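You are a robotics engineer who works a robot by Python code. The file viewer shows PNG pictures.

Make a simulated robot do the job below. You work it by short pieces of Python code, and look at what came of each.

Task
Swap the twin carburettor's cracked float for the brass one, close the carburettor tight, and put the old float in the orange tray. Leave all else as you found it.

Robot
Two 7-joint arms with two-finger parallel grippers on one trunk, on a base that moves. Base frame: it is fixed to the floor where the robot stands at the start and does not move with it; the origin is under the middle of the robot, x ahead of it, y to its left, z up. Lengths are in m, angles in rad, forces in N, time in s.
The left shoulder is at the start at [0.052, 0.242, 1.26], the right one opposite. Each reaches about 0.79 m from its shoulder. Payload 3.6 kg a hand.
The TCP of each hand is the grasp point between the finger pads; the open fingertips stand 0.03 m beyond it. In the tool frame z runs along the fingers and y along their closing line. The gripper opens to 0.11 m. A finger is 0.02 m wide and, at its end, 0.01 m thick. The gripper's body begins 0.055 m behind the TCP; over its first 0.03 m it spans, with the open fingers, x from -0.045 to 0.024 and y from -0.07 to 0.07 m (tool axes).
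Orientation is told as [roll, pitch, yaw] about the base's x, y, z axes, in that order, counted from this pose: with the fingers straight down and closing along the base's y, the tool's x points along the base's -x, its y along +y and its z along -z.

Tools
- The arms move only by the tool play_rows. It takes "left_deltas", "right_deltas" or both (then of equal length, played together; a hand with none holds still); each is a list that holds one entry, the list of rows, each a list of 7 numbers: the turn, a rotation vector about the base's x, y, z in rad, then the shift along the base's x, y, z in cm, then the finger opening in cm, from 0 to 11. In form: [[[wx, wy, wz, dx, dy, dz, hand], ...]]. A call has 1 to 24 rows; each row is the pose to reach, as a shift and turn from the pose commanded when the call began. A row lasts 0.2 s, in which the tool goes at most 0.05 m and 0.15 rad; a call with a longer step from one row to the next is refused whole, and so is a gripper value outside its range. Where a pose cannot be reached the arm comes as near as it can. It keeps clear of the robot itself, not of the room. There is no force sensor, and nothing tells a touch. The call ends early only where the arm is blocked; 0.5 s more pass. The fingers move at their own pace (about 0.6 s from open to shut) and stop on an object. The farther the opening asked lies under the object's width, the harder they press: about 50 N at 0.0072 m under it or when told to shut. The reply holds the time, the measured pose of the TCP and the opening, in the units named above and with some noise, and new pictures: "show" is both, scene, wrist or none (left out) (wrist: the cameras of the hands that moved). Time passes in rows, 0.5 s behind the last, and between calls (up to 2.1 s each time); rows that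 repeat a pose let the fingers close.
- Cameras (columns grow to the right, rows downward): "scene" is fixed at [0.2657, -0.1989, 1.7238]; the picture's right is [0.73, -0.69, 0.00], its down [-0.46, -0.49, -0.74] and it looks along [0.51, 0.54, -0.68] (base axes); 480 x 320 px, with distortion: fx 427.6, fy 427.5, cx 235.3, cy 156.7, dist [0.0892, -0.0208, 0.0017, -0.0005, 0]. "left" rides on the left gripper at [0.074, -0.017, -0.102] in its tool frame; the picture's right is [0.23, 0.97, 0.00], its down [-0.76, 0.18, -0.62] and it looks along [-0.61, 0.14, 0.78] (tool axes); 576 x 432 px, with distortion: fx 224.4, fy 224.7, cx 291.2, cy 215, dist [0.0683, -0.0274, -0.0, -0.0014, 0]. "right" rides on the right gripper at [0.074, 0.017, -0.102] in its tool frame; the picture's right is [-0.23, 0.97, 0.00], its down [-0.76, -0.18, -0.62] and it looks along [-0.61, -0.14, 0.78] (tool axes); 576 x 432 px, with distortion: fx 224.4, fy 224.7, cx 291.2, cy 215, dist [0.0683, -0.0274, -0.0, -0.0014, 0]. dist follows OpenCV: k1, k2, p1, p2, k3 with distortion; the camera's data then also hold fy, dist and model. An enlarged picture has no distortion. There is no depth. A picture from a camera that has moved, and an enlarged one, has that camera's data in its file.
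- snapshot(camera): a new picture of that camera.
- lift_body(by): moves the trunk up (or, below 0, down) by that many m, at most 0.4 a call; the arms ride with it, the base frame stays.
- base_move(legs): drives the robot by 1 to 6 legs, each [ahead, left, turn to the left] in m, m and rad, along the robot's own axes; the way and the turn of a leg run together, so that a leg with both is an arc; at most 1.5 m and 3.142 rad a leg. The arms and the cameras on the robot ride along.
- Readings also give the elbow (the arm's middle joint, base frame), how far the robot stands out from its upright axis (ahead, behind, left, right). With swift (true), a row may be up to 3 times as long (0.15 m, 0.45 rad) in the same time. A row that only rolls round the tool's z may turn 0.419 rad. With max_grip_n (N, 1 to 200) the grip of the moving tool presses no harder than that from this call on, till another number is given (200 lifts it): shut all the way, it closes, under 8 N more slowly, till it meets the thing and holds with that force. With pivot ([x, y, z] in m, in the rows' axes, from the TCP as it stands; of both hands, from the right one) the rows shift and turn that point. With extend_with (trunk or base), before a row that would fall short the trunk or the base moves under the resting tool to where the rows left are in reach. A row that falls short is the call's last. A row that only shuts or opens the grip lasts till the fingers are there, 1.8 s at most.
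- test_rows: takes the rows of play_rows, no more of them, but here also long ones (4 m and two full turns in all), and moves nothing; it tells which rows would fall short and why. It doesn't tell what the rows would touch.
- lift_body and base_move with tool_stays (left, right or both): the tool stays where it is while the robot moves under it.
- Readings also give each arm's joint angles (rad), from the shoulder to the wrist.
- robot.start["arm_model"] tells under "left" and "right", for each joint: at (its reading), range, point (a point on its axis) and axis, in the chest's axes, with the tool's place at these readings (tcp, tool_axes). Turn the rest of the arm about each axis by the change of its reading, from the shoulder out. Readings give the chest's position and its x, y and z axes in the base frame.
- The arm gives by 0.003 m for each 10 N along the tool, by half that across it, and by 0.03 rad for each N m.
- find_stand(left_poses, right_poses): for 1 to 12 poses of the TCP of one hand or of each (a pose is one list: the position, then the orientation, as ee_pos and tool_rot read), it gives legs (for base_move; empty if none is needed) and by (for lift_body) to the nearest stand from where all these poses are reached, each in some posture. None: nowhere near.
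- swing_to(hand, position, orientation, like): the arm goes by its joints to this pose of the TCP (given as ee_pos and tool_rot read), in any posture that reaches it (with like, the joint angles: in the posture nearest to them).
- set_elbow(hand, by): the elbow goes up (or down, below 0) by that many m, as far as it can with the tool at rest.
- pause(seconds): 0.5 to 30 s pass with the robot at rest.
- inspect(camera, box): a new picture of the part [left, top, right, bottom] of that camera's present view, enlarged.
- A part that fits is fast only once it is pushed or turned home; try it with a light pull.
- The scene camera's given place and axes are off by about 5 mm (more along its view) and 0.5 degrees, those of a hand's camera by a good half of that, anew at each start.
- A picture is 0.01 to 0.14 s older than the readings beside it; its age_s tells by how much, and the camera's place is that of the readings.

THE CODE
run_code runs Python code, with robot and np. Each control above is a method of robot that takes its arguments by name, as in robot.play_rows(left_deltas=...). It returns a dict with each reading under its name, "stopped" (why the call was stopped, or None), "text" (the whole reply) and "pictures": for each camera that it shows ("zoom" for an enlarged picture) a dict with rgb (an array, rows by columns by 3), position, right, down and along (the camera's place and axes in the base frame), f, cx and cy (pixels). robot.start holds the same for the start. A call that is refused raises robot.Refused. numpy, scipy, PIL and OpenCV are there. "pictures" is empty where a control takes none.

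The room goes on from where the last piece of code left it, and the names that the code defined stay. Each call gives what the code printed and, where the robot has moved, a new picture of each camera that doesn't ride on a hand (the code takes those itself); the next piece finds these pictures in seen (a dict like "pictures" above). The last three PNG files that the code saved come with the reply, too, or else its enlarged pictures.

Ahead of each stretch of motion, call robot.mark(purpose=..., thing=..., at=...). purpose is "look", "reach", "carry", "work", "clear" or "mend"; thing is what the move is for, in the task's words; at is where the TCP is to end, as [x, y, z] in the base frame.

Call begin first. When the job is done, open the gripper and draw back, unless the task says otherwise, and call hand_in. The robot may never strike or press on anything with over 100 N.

Request:
begin()

```text
The code runs in /workdir/runs/start0.
clock: 0.0
left_ee_pos: [0.3358, 0.4304, 1.0896]
left_tool_rot: [0.001, 0.0, -0.001]
left_finger_gap: 0.1099
left_joint angles: [0.209, 1.772, -0.178, 2.136, 2.229, -1.7, 1.042]
left_elbow: [0.0723, 0.5483, 1.3181]
right_ee_pos: [0.4112, -0.0193, 1.1038]
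right_tool_rot: [-0.001, 0.0, 0.0]
right_finger_gap: 0.1098
right_joint angles: [1.944, 0.271, -1.789, 1.777, -1.824, 1.655, -2.187]
right_elbow: [0.3455, -0.2968, 1.3392]
trunk travel left (down, up): [-0.375, 0.388]
robot x, y, heading: [-0.0012, 0.0015, 0.004]
stands out: [0.47, 0.27, 0.62, 0.355]
chest position: [0.0313, 0.0008, 1.2619]
chest axes: [[0.996, 0.0, -0.0891], [0.0, 1.0, -0.0002], [0.0891, 0.0002, 0.996]]
at 0 s; pictures: scene
```

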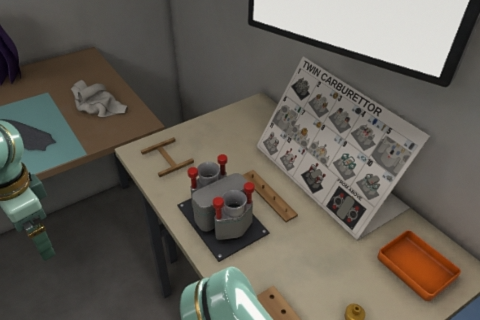

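```python
from PIL import Image
import json
def save(p,name,scale=1):
    im=Image.fromarray(np.asarray(p['rgb']).astype(np.uint8))
    if scale!=1: im=im.resize((int(im.width*scale),int(im.height*scale)),Image.LANCZOS)
    im.save(name)
print(robot.start.keys())
print({k:v for k,v in robot.start['pictures']['scene'].items() if k!='rgb'})
r=robot.inspect(camera='scene',box=[250,50,435,245])
print(r['text'])
save(r['pictures']['zoom'],'a.png')
r=robot.inspect(camera='scene',box=[130,125,310,270])
save(r['pictures']['zoom'],'b.png')
print(r['pictures']['zoom']['rgb'].shape)
```

```text
dict_keys(['stopped', 'text', 'clock', 'left_ee_pos', 'left_tool_rot', 'left_finger_gap', 'left_joint angles', 'left_elbow', 'right_ee_pos', 'right_tool_rot', 'right_finger_gap', 'right_joint angles', 'right_elbow', 'trunk travel left (down, up)', 'robot x, y, heading', 'stands out', 'chest position', 'chest axes', 'pictures', 'arm_model'])
{'position': array([ 0.2657, -0.1989,  1.7238]), 'right': array([ 0.7271, -0.6866,  0.    ]), 'down': array([-0.464 , -0.4913, -0.7371]), 'along': array([ 0.5061,  0.5359, -0.6758]), 'f': 427.6, 'cx': 235.3, 'cy': 156.7, 'fy': 427.5, 'dist': array([ 0.0892, -0.0208,  0.0017, -0.0005,  0.    ]), 'model': 'radial', 'age_s': 0.085}
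1.65 times; it has an f, cx and cy of its own
(320, 480, 3)
at 0 s; pictures: a.png, b.png
```

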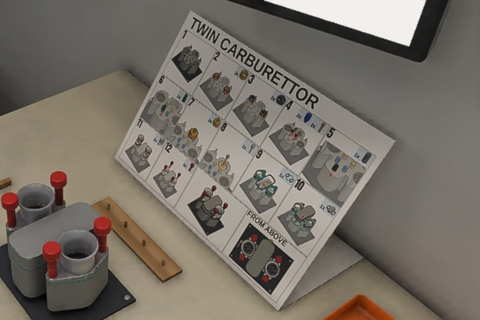

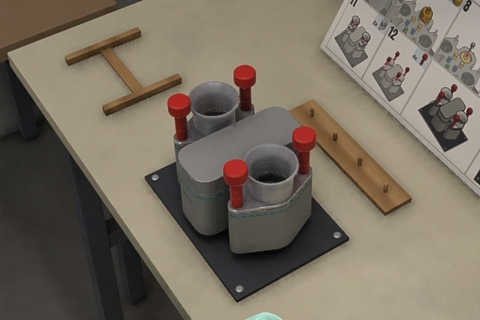

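```python
def zoom(cam,box,name,scale=2):
    r=robot.inspect(camera=cam,box=box)
    save(r['pictures']['zoom'],name,scale)
    return r['pictures']['zoom']
zoom('scene',[280,68,360,122],'a.png')
zoom('scene',[335,105,425,175],'b.png')
zoom('scene',[258,98,338,160],'c.png')
```

```text
at 0 s; pictures: a.png, b.png, c.png
```

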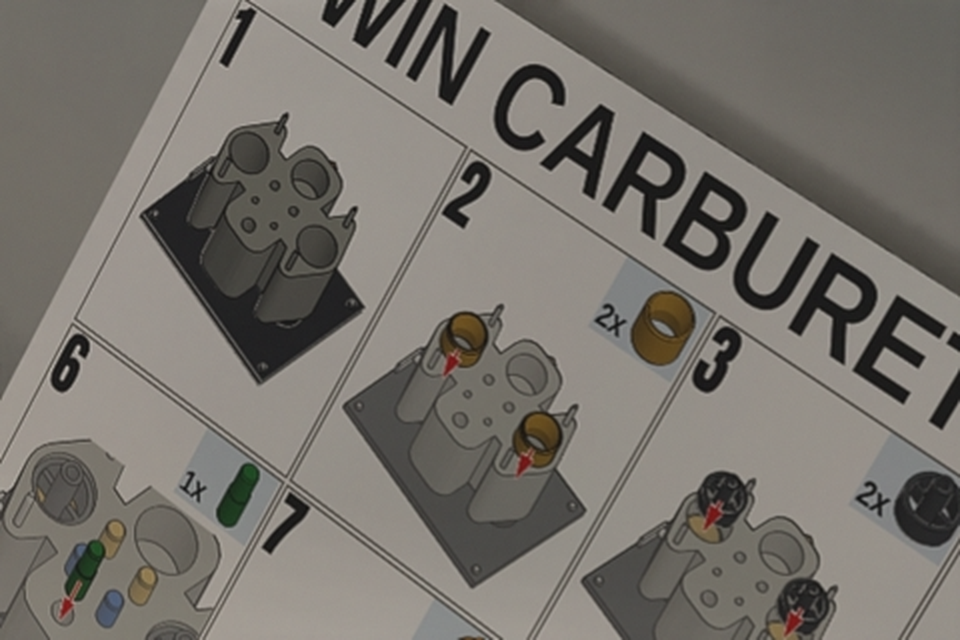

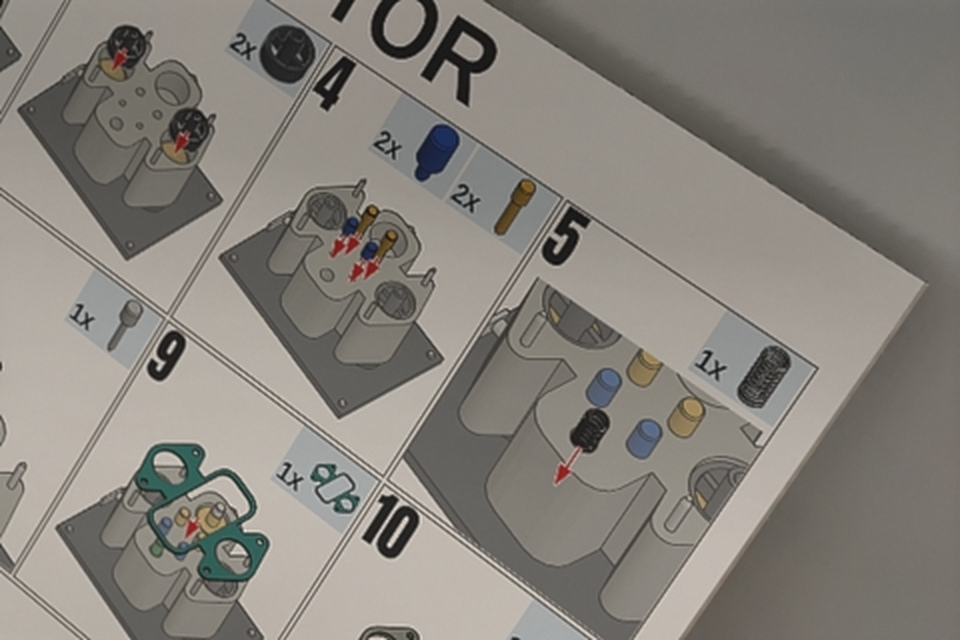

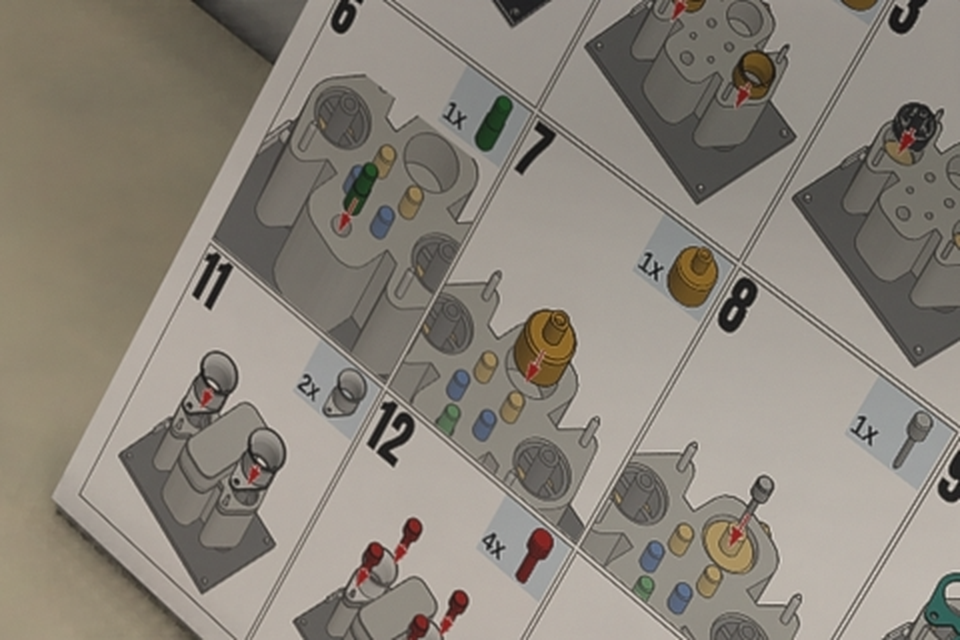

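```python
zoom('scene',[320,145,400,200],'a.png')
zoom('scene',[255,128,335,195],'b.png')
zoom('scene',[310,175,390,235],'c.png')
```

```text
at 0 s; pictures: a.png, b.png, c.png
```

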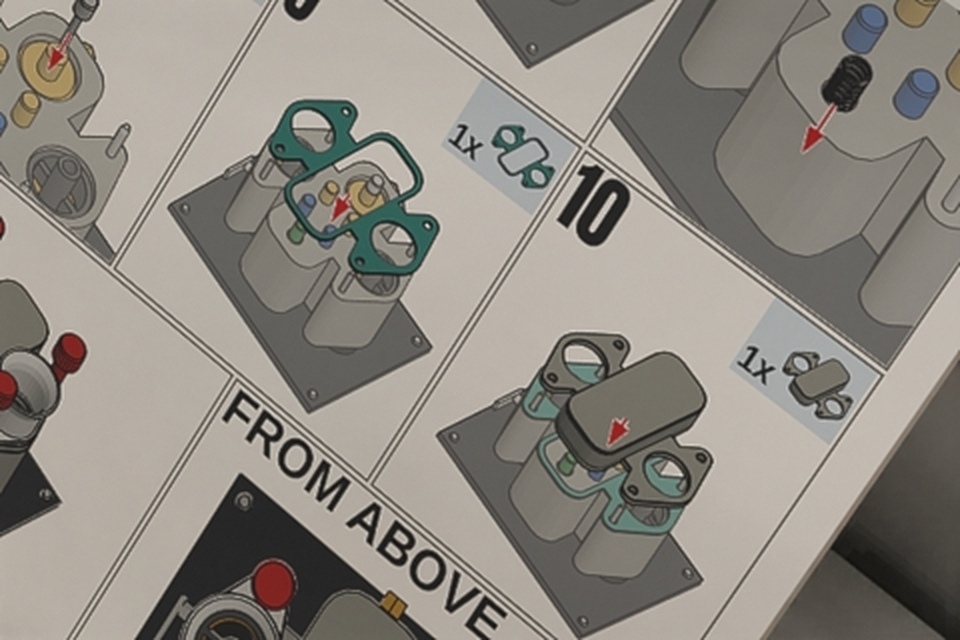

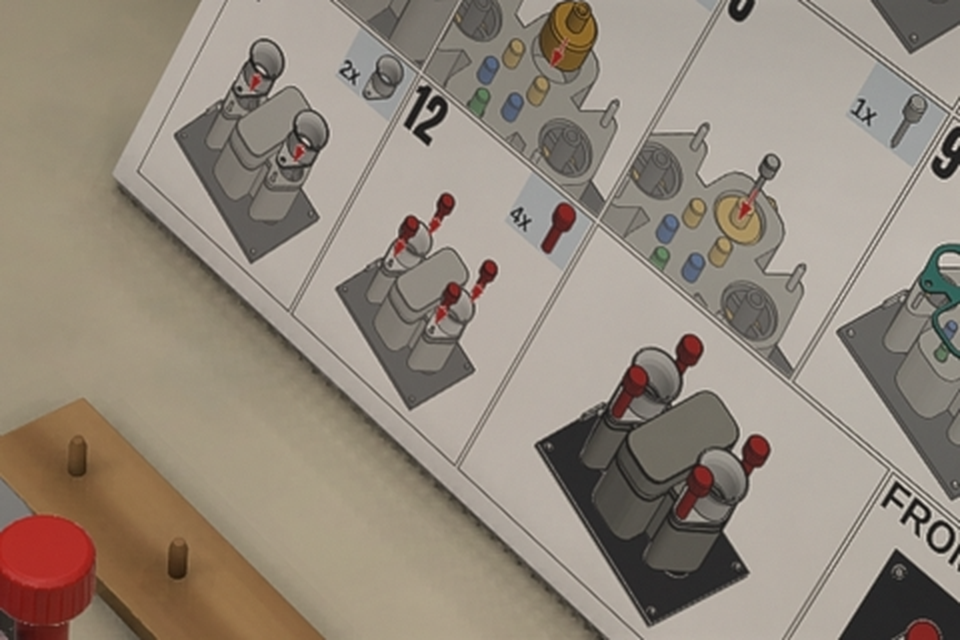

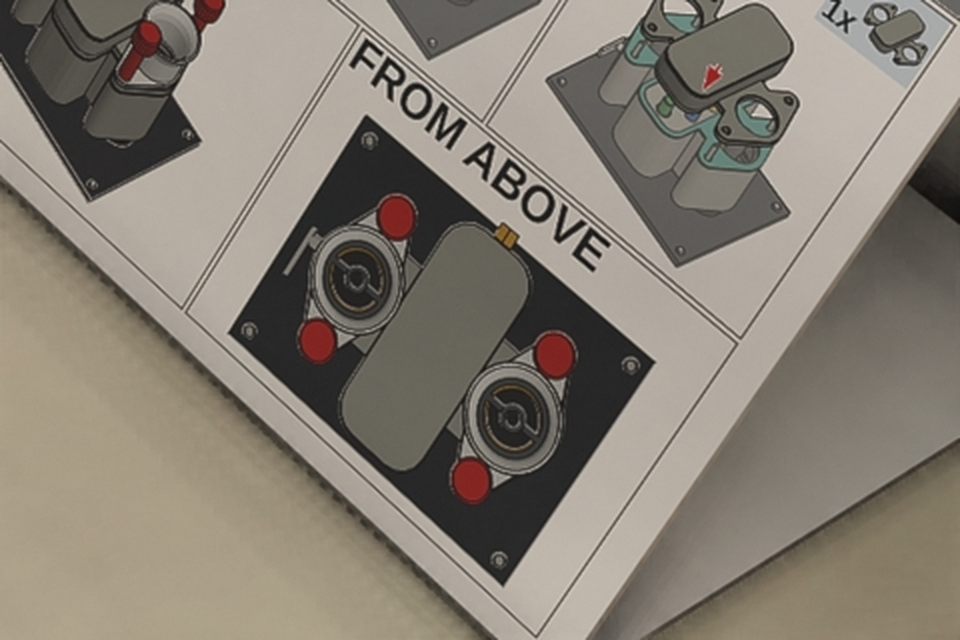

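```python
zoom('scene',[175,145,275,265],'a.png')
zoom('scene',[240,230,480,320],'b.png')
zoom('scene',[180,150,262,225],'c.png')
```

```text
at 0 s; pictures: a.png, b.png, c.png
```

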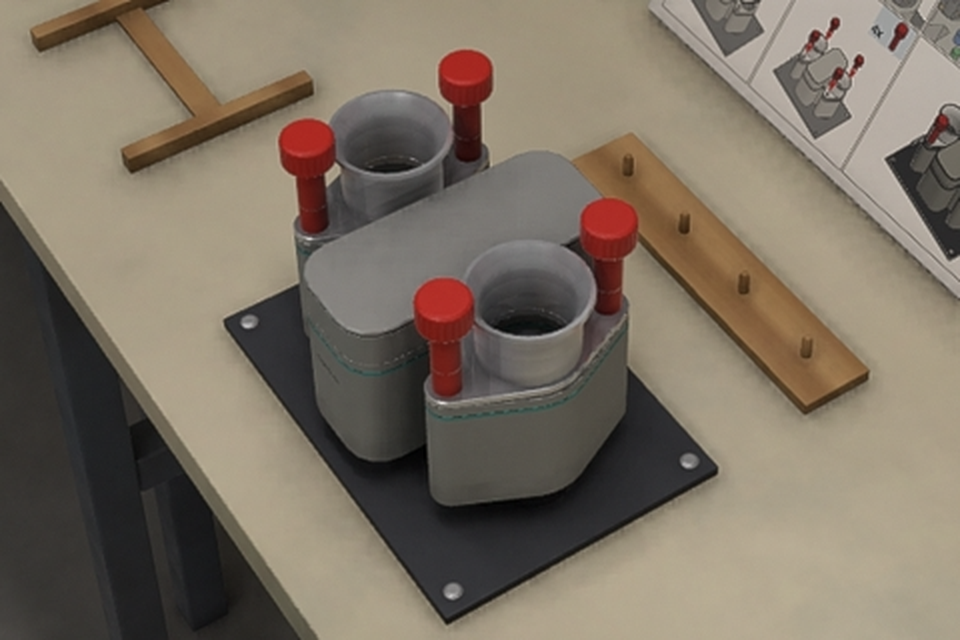

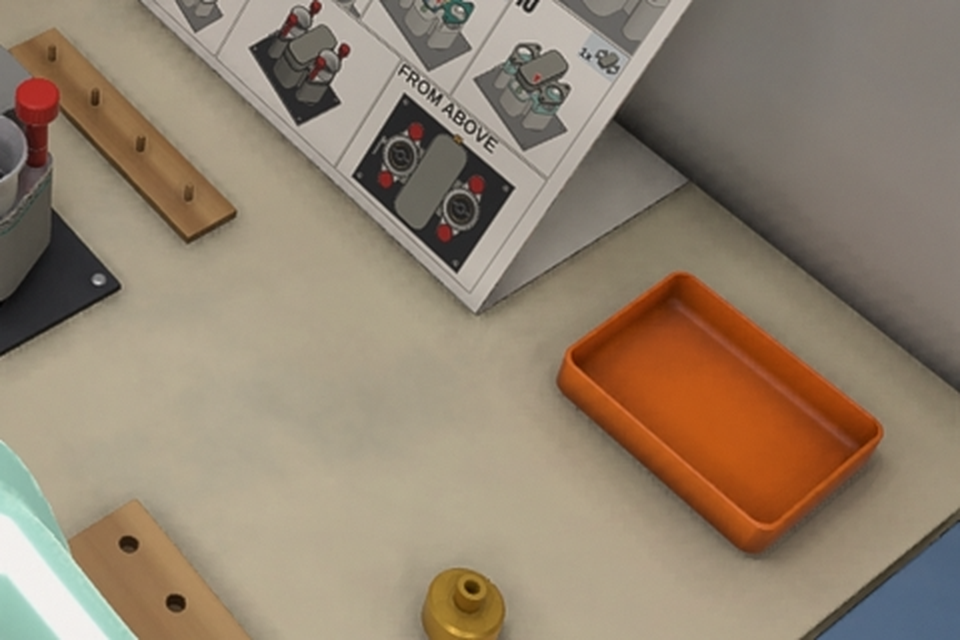

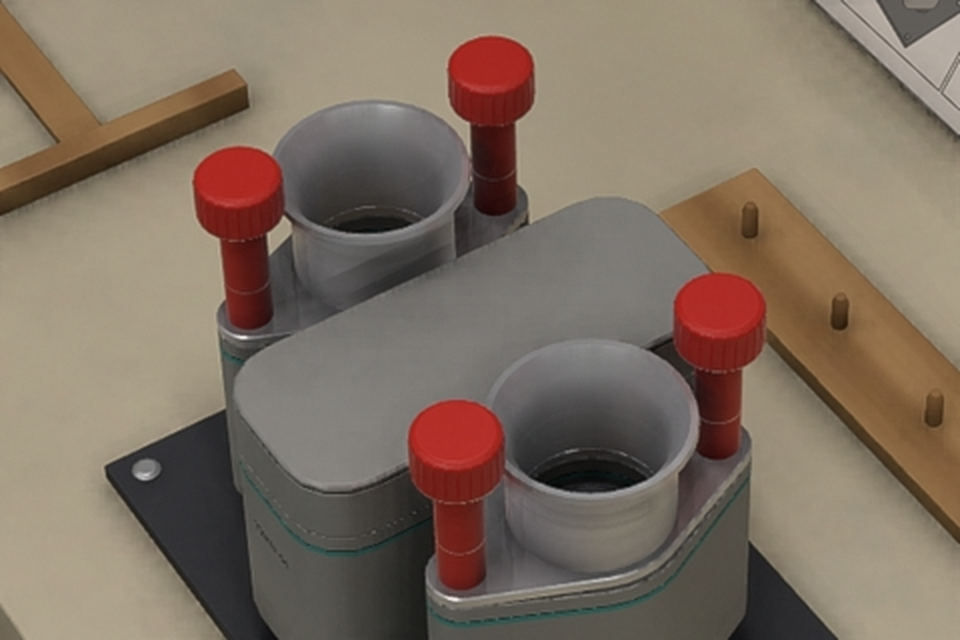

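```python
for c,n in (('left','a.png'),('right','b.png')):
    r=robot.snapshot(camera=c); p=r['pictures'][c]; save(p,n,1.5)
    print({k:v for k,v in p.items() if k!='rgb'})
r=robot.snapshot(camera='scene'); save(r['pictures']['scene'],'c.png',2)
print(robot.start['arm_model'])
```

```text
{'position': array([0.2628, 0.414 , 1.1916]), 'right': array([-0.2271,  0.9739,  0.0013]), 'down': array([0.7626, 0.177 , 0.6222]), 'along': array([ 0.6057,  0.1423, -0.7829]), 'f': 224.4, 'cx': 291.2, 'cy': 215.0, 'fy': 224.7, 'dist': array([ 0.0683, -0.0274, -0.    , -0.0014,  0.    ]), 'model': 'radial', 'age_s': 0.101}
{'position': array([ 3.3680e-01, -1.0000e-04,  1.2067e+00]), 'right': array([2.257e-01, 9.742e-01, 5.000e-04]), 'down': array([ 0.7632, -0.1772,  0.6214]), 'along': array([ 0.6055, -0.1398, -0.7835]), 'f': 224.4, 'cx': 291.2, 'cy': 215.0, 'fy': 224.7, 'dist': array([ 0.0683, -0.0274, -0.    , -0.0014,  0.    ]), 'model': 'radial', 'age_s': 0.111}
{'left': {'at': [0.20874, 1.77221, -0.17855, 2.13681, 2.22931, -1.70082, 1.04283], 'range': [[-1.15192, 2.96706], [-0.40143, 2.56563], [-2.56563, 2.56563], [0.03491, 2.51327], [-2.86234, 2.86234], [-2.86234, 2.86234], [-3.00197, 3.00197]], 'point': [[0.0195, 0.1734, 0.0003], [0.0195, 0.2415, 0.0003], [0.0156, 0.3332, 0.0186], [0.0356, 0.5482, 0.0624], [0.13, 0.5272, 0.0607], [0.2994, 0.4302, 0.0458], [0.3043, 0.4302, -0.009]], 'axis': [[0.0, -1.0, -0.0002], [0.9782, 0.0, 0.2077], [0.0415, -0.9798, -0.1958], [0.0266, 0.197, -0.98], [-0.8653, 0.4954, 0.0761], [-0.7897, -0.436, 0.4316], [-0.0891, 0.0001, 0.996]], 'slides': [False, False, False, False, False, False, False], 'tcp': [0.3163, 0.4302, -0.1435], 'tool_axes': [[-0.996, 0.0002, -0.0891], [0.0002, 1.0, -0.0001], [0.0891, -0.0001, -0.996]]}, 'right': {'at': [1.94499, 0.27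, -1.78914, 1.77692, -1.82369, 1.65475, -2.18672], 'range': [[-1.15192, 2.96706], [-0.40143, 2.56563], [-2.56563, 2.56563], [0.03491, 2.51327], [-2.86234, 2.86234], [-2.86234, 2.86234], [-3.00197, 3.00197]], 'point': [[0.0195, -0.1739, 0.0002], [0.0195, -0.242, 0.0002], [0.1034, -0.2669, 0.0332], [0.3087, -0.2978, 0.1071], [0.3483, -0.2099, 0.1003], [0.374, -0.0188, 0.0658], [0.3788, -0.0188, 0.0111]], 'axis': [[0.0, -1.0, -0.0002], [0.366, 0.0002, -0.9306], [0.8969, -0.2668, 0.3527], [-0.3035, 0.2086, 0.9297], [0.1312, 0.9756, -0.1761], [-0.6598, 0.5002, -0.5607], [0.0887, 0.0003, -0.9961]], 'slides': [False, False, False, False, False, False, False], 'tcp': [0.3908, -0.0187, -0.1234], 'tool_axes': [[-0.9961, -0.0002, -0.0887], [-0.0003, 1.0, 0.0003], [0.0887, 0.0003, -0.9961]]}}
at 0 s; pictures: a.png, b.png, c.png
```

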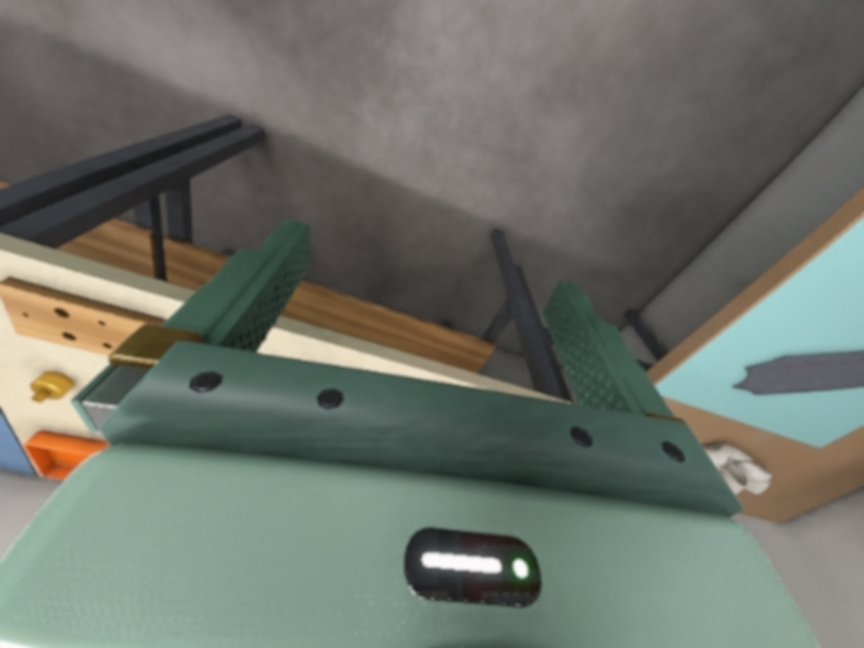

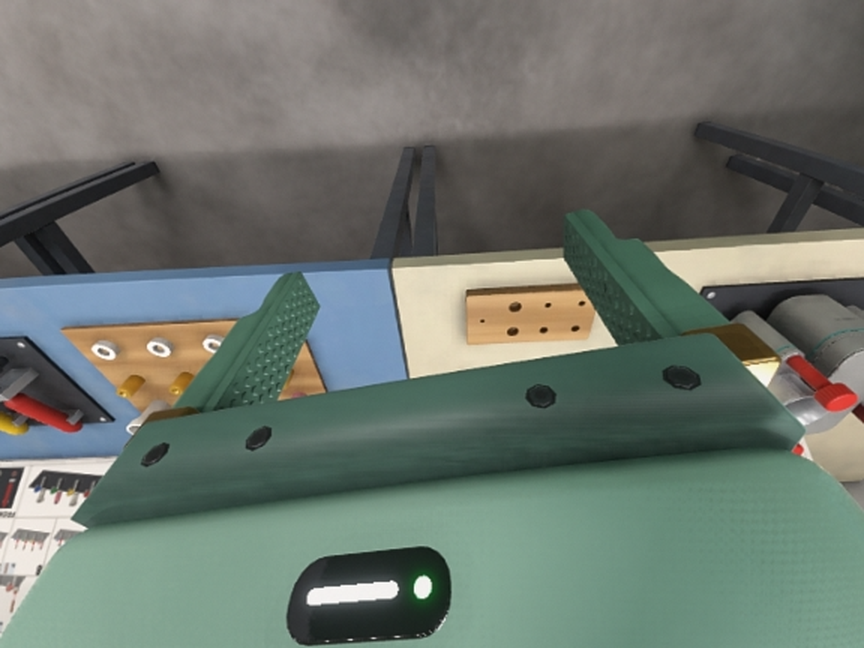

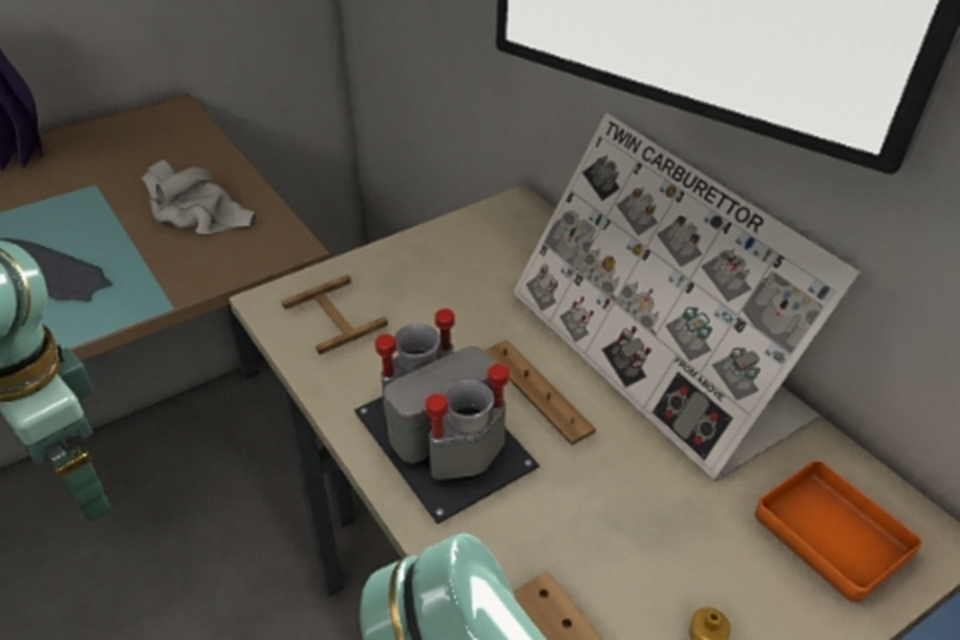

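```python
import cv2
def ray(p,u,v):
    K=np.array([[p['f'],0,p['cx']],[0,p.get('fy',p['f']),p['cy']],[0,0,1.]])
    d=p.get('dist',None)
    if d is not None:
        xy=cv2.undistortPoints(np.array([[[u,v]]],float),K,np.array(d,float))[0,0]
    else: xy=np.array([(u-K[0,2])/K[0,0],(v-K[1,2])/K[1,1]])
    r=xy[0]*np.array(p['right'])+xy[1]*np.array(p['down'])+np.array(p['along'])
    return np.array(p['position']),r/np.linalg.norm(r)
def onz(p,u,v,z):
    o,d=ray(p,u,v); return o+d*(z-o[2])/d[2]
def tri(*obs):
    A=np.zeros((3,3));b=np.zeros(3);R=[]
    for p,u,v in obs:
        o,d=ray(p,u,v);M=np.eye(3)-np.outer(d,d);A+=M;b+=M@o;R.append((o,M))
    x=np.linalg.solve(A,b)
    return x,[round(float(np.linalg.norm(M@(x-o))),4) for o,M in R]
def proj(p,X):
    X=np.atleast_2d(np.array(X,float))-np.array(p['position'])
    c=np.stack([X@np.array(p['right']),X@np.array(p['down']),X@np.array(p['along'])],1)
    K=np.array([[p['f'],0,p['cx']],[0,p.get('fy',p['f']),p['cy']],[0,0,1.]])
    d=p.get('dist',None)
    uv,_=cv2.projectPoints(c,np.zeros(3),np.zeros(3),K,np.array(d,float) if d is not None else np.zeros(5))
    return uv[:,0,:]
np.set_printoptions(precision=4,suppress=True)
z1=zoom('right',[296,160,416,250],'a.png')
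z2=zoom('right',[456,180,576,300],'b.png')
z3=zoom('scene',[245,266,325,320],'c.png')
for z in (z1,z2,z3): print({k:v for k,v in z.items() if k!='rgb'},z['rgb'].shape)
```

```text
{'position': array([ 0.3368, -0.0001,  1.2067]), 'right': array([0.2257, 0.9742, 0.0005]), 'down': array([ 0.7632, -0.1772,  0.6214]), 'along': array([ 0.6055, -0.1398, -0.7835]), 'f': 1089.4, 'cx': -21.9, 'cy': 265.7, 'age_s': 0.111} (435, 576, 3)
{'position': array([ 0.3368, -0.0001,  1.2067]), 'right': array([0.2257, 0.9742, 0.0005]), 'down': array([ 0.7632, -0.1772,  0.6214]), 'along': array([ 0.6055, -0.1398, -0.7835]), 'f': 838.7, 'cx': -523.5, 'cy': 127.3, 'age_s': 0.111} (435, 576, 3)
{'position': array([ 0.2657, -0.1989,  1.7238]), 'right': array([ 0.7271, -0.6866,  0.    ]), 'down': array([-0.464 , -0.4913, -0.7371]), 'along': array([ 0.5061,  0.5359, -0.6758]), 'f': 2589.2, 'cx': -58.3, 'cy': -655.3, 'age_s': 0.085} (320, 480, 3)
at 0 s; pictures: a.png, b.png, c.png
```

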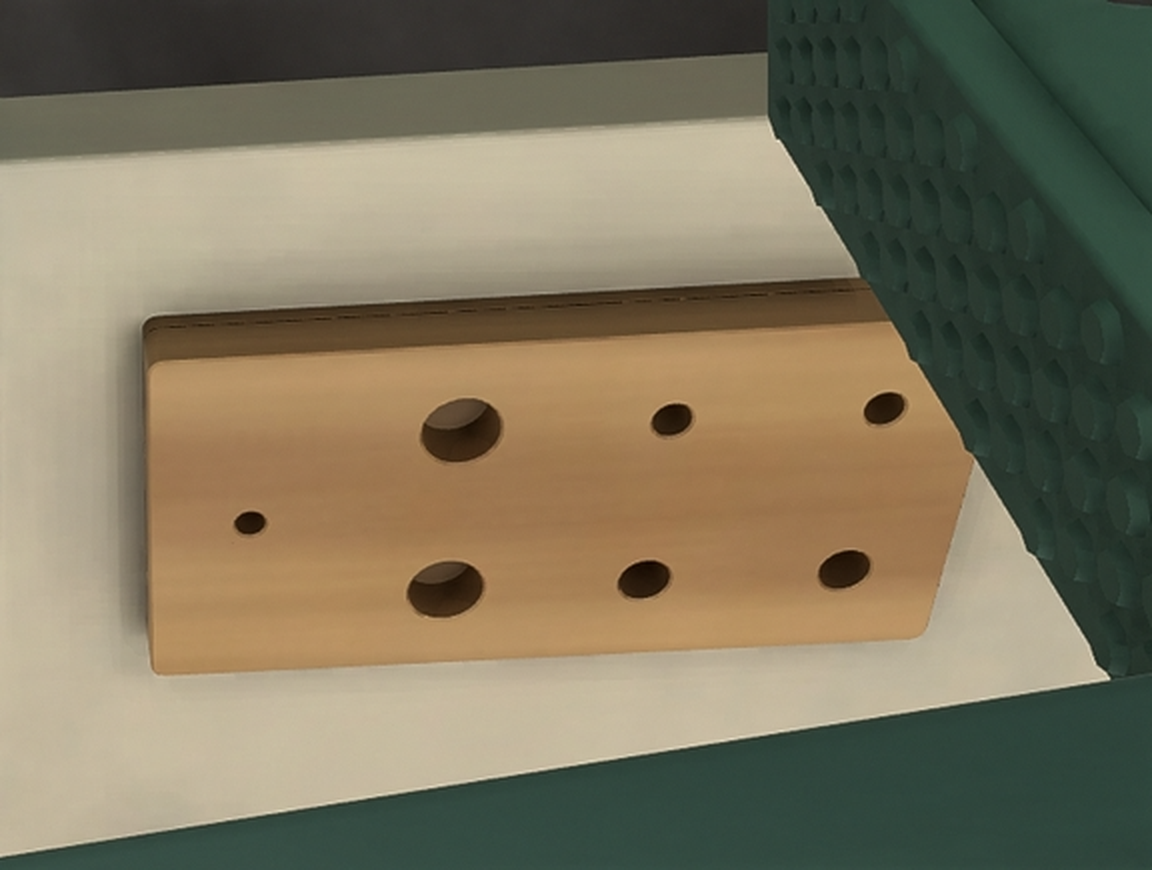

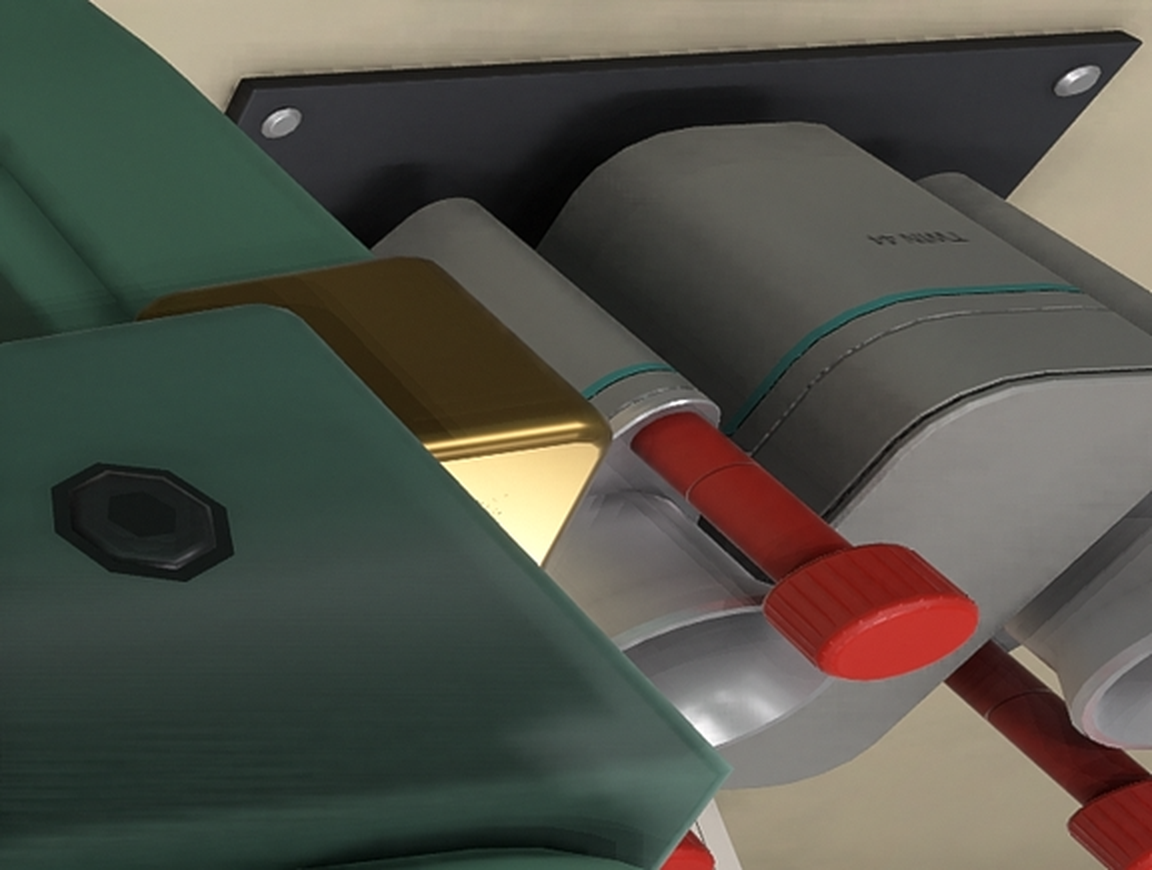

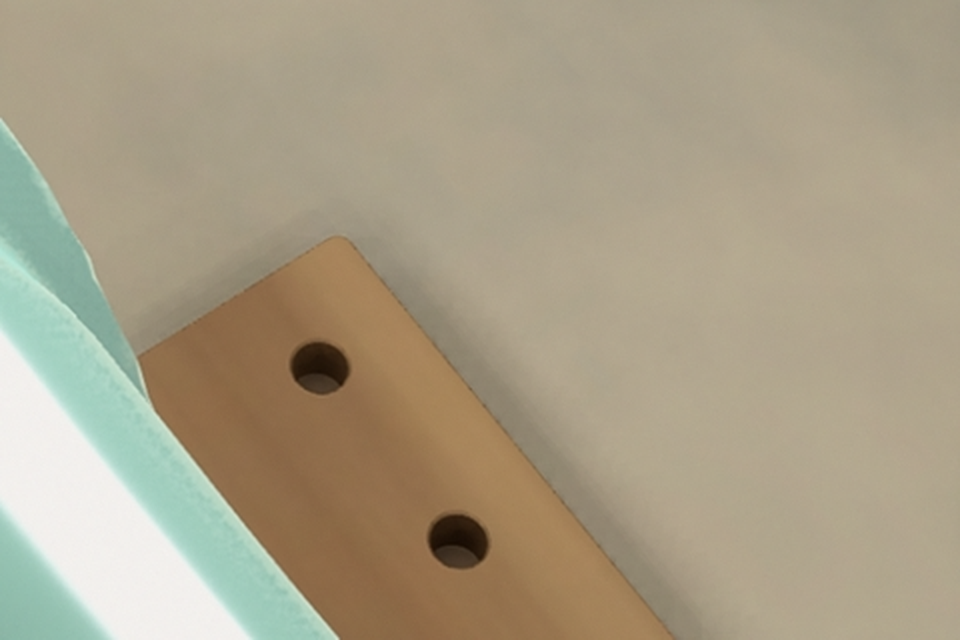

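```python
def S(z,u,v,s=2): return (z,(u+.5)/s-.5,(v+.5)/s-.5)
sA=robot.inspect(camera='scene',box=[175,145,275,265])['pictures']['zoom']
sB=robot.inspect(camera='scene',box=[240,230,480,320])['pictures']['zoom']
sC=robot.inspect(camera='scene',box=[180,150,262,225])['pictures']['zoom']
print('hole1',tri(S(z1,844,569),S(z3,320,368)))
print('hole2',tri(S(z1,644,579),S(z3,459,541)))
print('screw nr',tri(S(z2,281,123),S(sA,452,591)))
print('screw nl',tri(S(z2,1077,81),S(sA,248,321)))
print('plate corner',tri(S(z2,1141,42),S(sA,224,321)))
print('nut NR top',tri(S(z2,897,637),S(sC,456,435)))
```

```text
hole1 (array([0.6673, 0.1131, 0.8451]), [0.0054, 0.0054])
hole2 (array([0.6624, 0.0726, 0.8423]), [0.0048, 0.0048])
screw nr (array([0.6485, 0.2697, 0.8505]), [0.0062, 0.0062])
screw nl (array([0.6754, 0.4528, 0.8576]), [0.0064, 0.0064])
plate corner (array([0.6657, 0.4603, 0.8587]), [0.0069, 0.0069])
nut NR top (array([0.6768, 0.3016, 0.9982]), [0.0063, 0.0063])
at 0 s; pictures: 019_zoom.png, 020_zoom.png, 021_zoom.png
```

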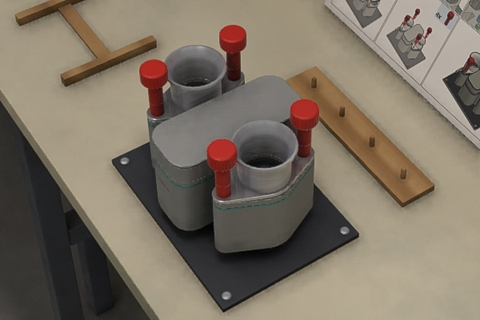

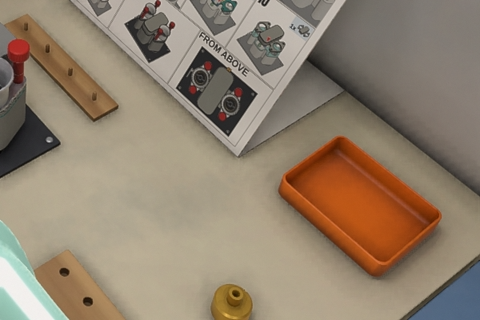

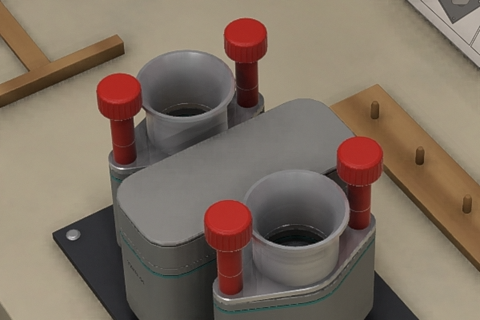

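```python
sc=robot.snapshot(camera='scene')['pictures']['scene']
zt=0.84
for n,(u,v) in dict(bench_fl=(231,297),bench_front=(400,552),bench_bl=(520,186),brown_corner=(330,254),brown_front=(80,348),board_l=(515,295),board_r=(717,478),H1=(284,306),H2=(350,280),H3=(386,323),H4=(319,351),tray=(838,540),floatb=(709,628)).items():
    print(n,onz(*S(sc,u,v),zt))
for n,(u,v) in dict(NR=(456,435),FR=(720,306),NL=(238,178),FL=(491,65)).items():
    print(n,onz(*S(sC,u,v),1.0))
print('trumpets',onz(*S(sC,593,418),0.98),onz(*S(sC,372,172),0.98))
for n,(u,v) in dict(p1=(628,172),p2=(684,231),p3=(744,291),p4=(807,355)).items():
    print(n,onz(*S(sA,u,v),0.85))
for n,(u,v) in dict(nr=(452,591),nl=(248,321),fr=(689,461)).items():
    print(n,onz(*S(sA,u,v),0.85))
print(sC['f'])
l1=zoom('left',[0,175,120,325],'a.png')
f1=zoom('right',[365,130,445,230],'b.png')
f2=zoom('right',[140,170,220,270],'c.png')
```

```text
bench_fl [0.6835 0.7862 0.84  ]
bench_front [0.5854 0.2603 0.84  ]
bench_bl [1.2295 0.6918 0.84  ]
brown_corner [0.8588 0.7684 0.84  ]
brown_front [0.4683 0.8365 0.84  ]
board_l [1.0077 0.4866 0.84  ]
board_r [0.9429 0.069  0.84  ]
H1 [0.7308 0.7127 0.84  ]
H2 [0.8421 0.6928 0.84  ]
H3 [0.8202 0.5754 0.84  ]
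H4 [0.7118 0.5959 0.84  ]
tray [ 0.9713 -0.0762  0.84  ]
floatb [ 0.7703 -0.0382  0.84  ]
NR [0.6788 0.2946 1.    ]
FR [0.7623 0.2801 1.    ]
NL [0.6983 0.4092 1.    ]
FL [0.782  0.3951 1.    ]
trumpets [0.7214 0.2872 0.98  ] [0.7402 0.4011 0.98  ]
p1 [0.8968 0.3972 0.85  ]
p2 [0.8874 0.3465 0.85  ]
p3 [0.8794 0.2965 0.85  ]
p4 [0.871  0.2463 0.85  ]
nr [0.6511 0.264  0.85  ]
nl [0.6836 0.4538 0.85  ]
fr [0.7814 0.2412 0.85  ]
1827.8
at 0 s; pictures: a.png, b.png, c.png
```

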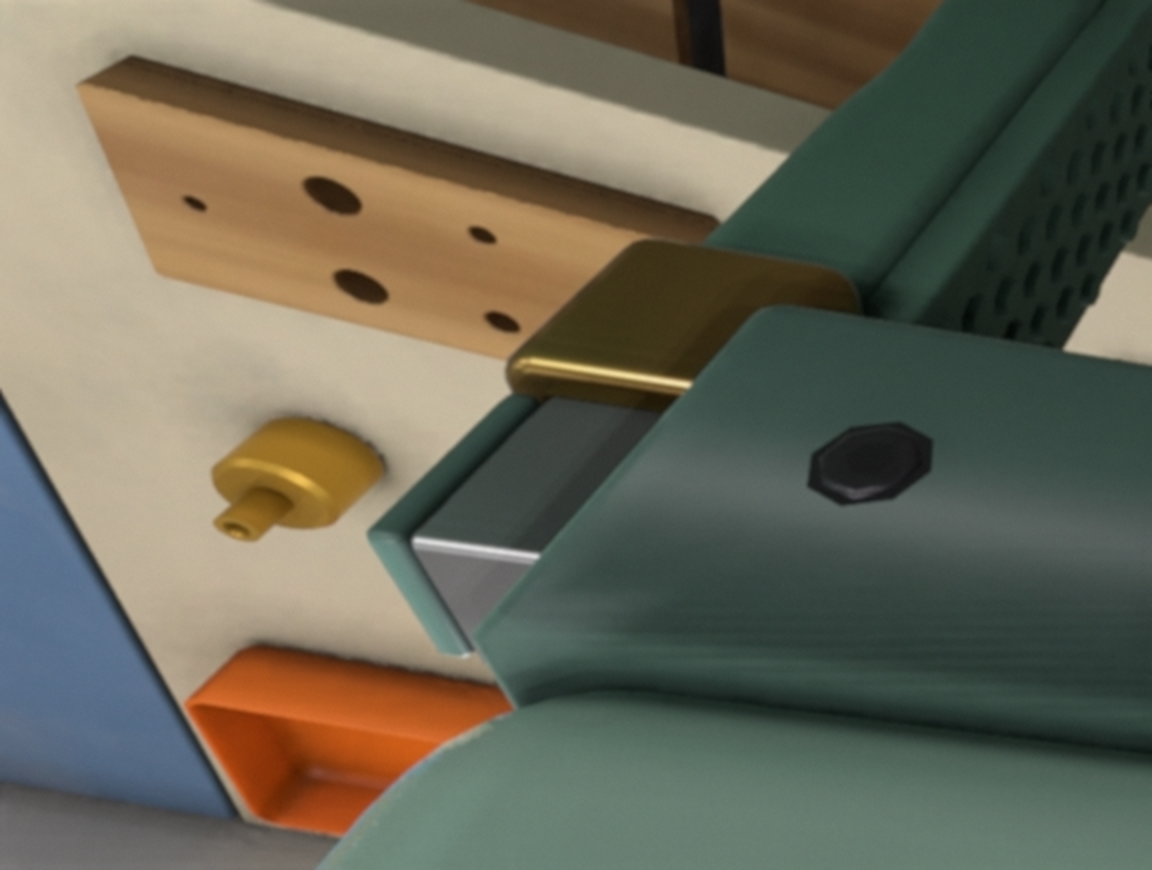

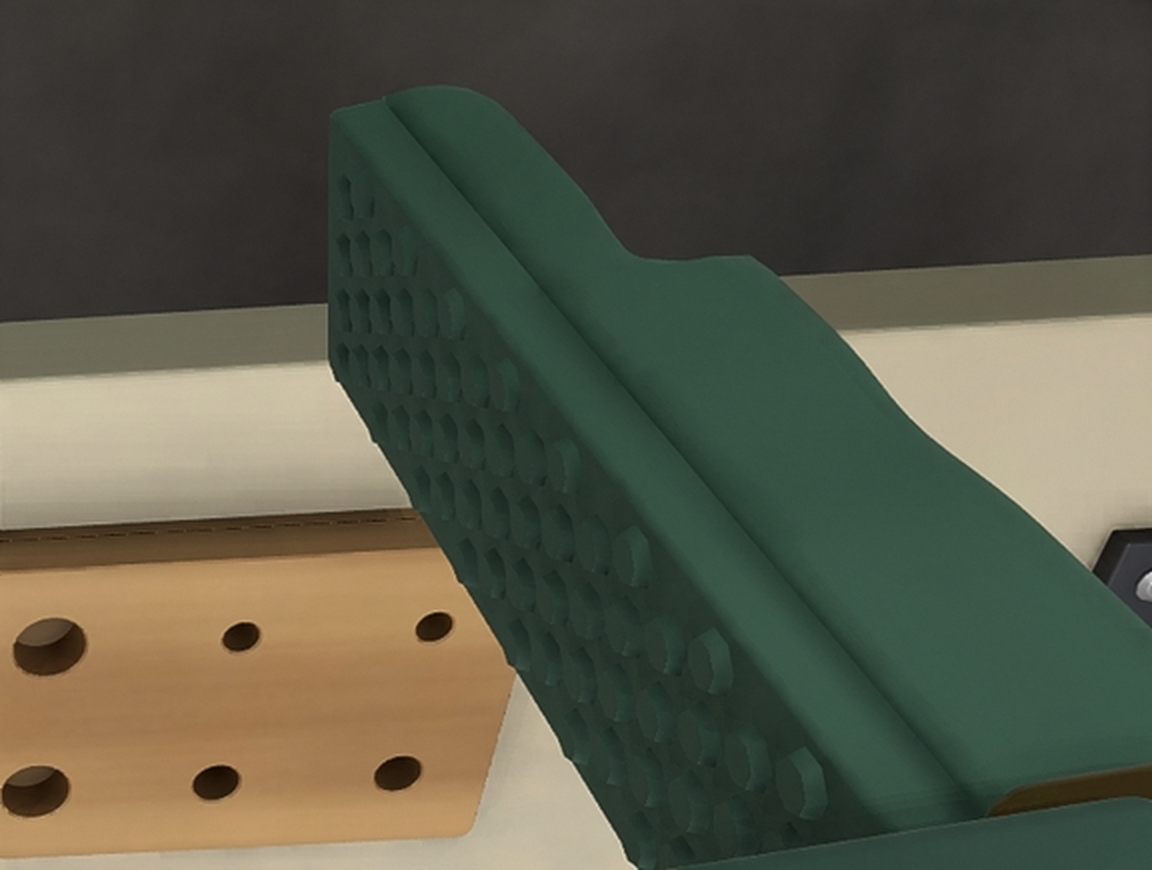

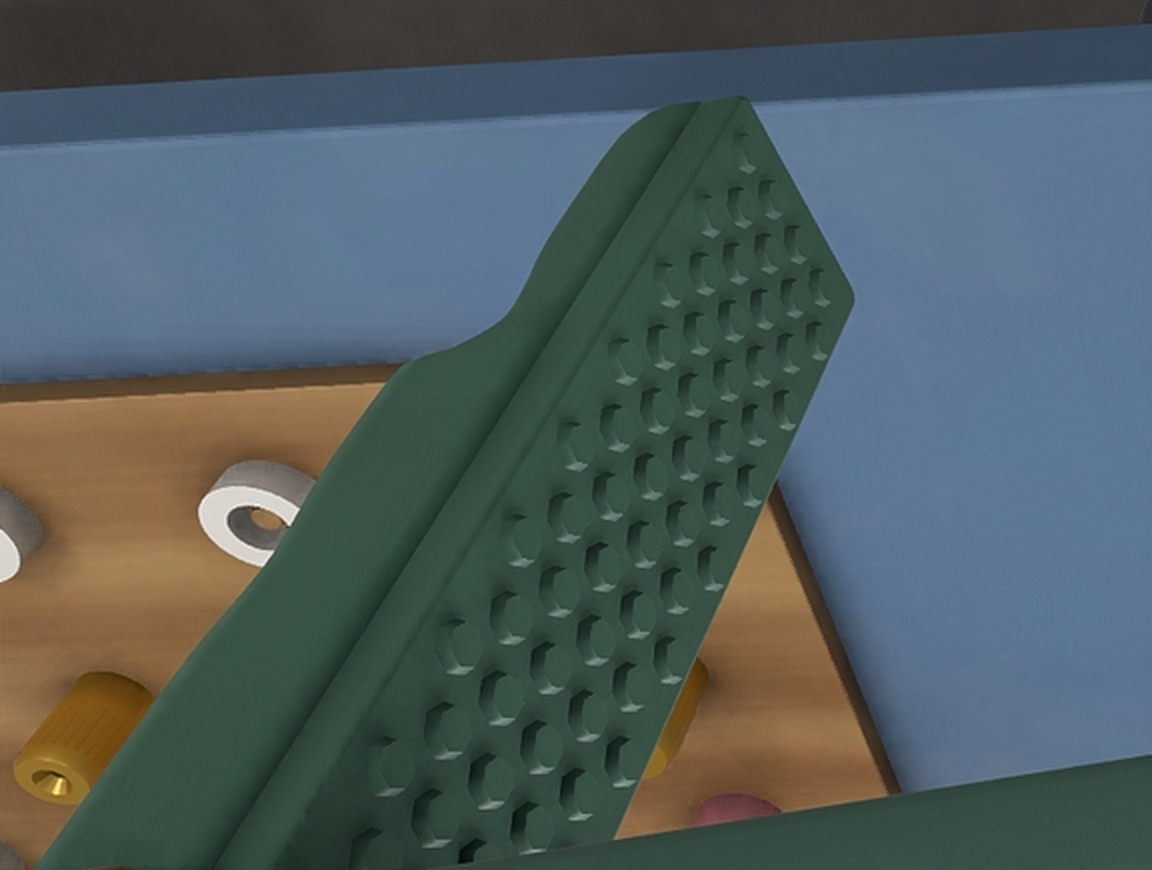

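```python
from scipy.spatial.transform import Rotation as Rot
R0=np.diag([-1.,1,-1])
def Rt(rpy): return Rot.from_euler('xyz',rpy).as_matrix()@R0
for i in range(3):
    r=robot.snapshot(camera='right'); print(r['text'], r.keys()); print(r['pictures']['right']['position'],r['pictures']['right']['along'])
p=r['pictures']['right']
C=np.stack([p['right'],p['down'],p['along']],1)
print(R0.T@C)
ee=np.array(p['position'])-R0@np.array([0.074,0.017,-0.102]); print(ee)
for z,sg in ((f1,1),(f2,-1)):
    for x in (0.01,-0.01):
        print(sg,x,proj(z,ee+R0@np.array([x,sg*0.055,0.03]))*2+.5)
print(robot.find_stand(right_poses=[[0.68,0.295,1.02,0,0,0],[0.78,0.395,1.06,0,0,0],[0.897,0.397,0.94,0,0,0],[0.97,-0.07,0.9,0,0,0],[0.64,-0.02,0.89,0,0,0]],left_poses=[[0.73,0.35,0.96,0,0,0],[0.77,0.64,0.9,0,0,0]]))
```

```text
taken dict_keys(['stopped', 'text', 'taken', 'pictures'])
[ 0.3368 -0.0001  1.2067] [ 0.6055 -0.1398 -0.7835]
taken dict_keys(['stopped', 'text', 'taken', 'pictures'])
[ 0.3368 -0.0001  1.2067] [ 0.6055 -0.1398 -0.7835]
taken dict_keys(['stopped', 'text', 'taken', 'pictures'])
[ 0.3368 -0.0001  1.2067] [ 0.6055 -0.1398 -0.7835]
[[-0.2257 -0.7632 -0.6055]
 [ 0.9742 -0.1772 -0.1398]
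 [-0.0005 -0.6214  0.7835]]
[ 0.4108 -0.0171  1.1047]
1 0.01 [[334.6405 161.2799]]
1 -0.01 [[334.1893 411.3482]]
-1 0.01 [[810.0606 127.2907]]
-1 -0.01 [[917.6431 330.302 ]]
{'stopped': None, 'text': 'legs: [[0.375, 0.45, 0.0]]\nby: -0.2', 'legs': [[0.375, 0.45, 0.0]], 'by': -0.2, 'pictures': {}}
at 0 s; pictures: scene
```

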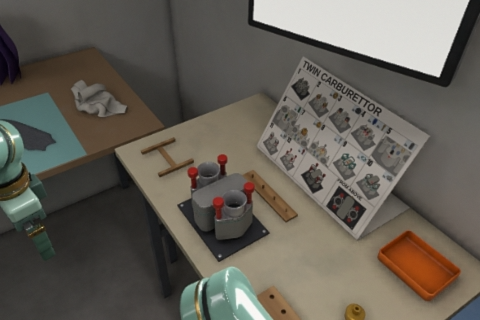

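```python
sP=zoom('scene',[232,166,312,224],'a.png')
sF=zoom('scene',[315,266,395,320],'b.png')
sD=zoom('scene',[190,180,270,262],'c.png')
```

```text
at 0 s; pictures: a.png, b.png, c.png
```

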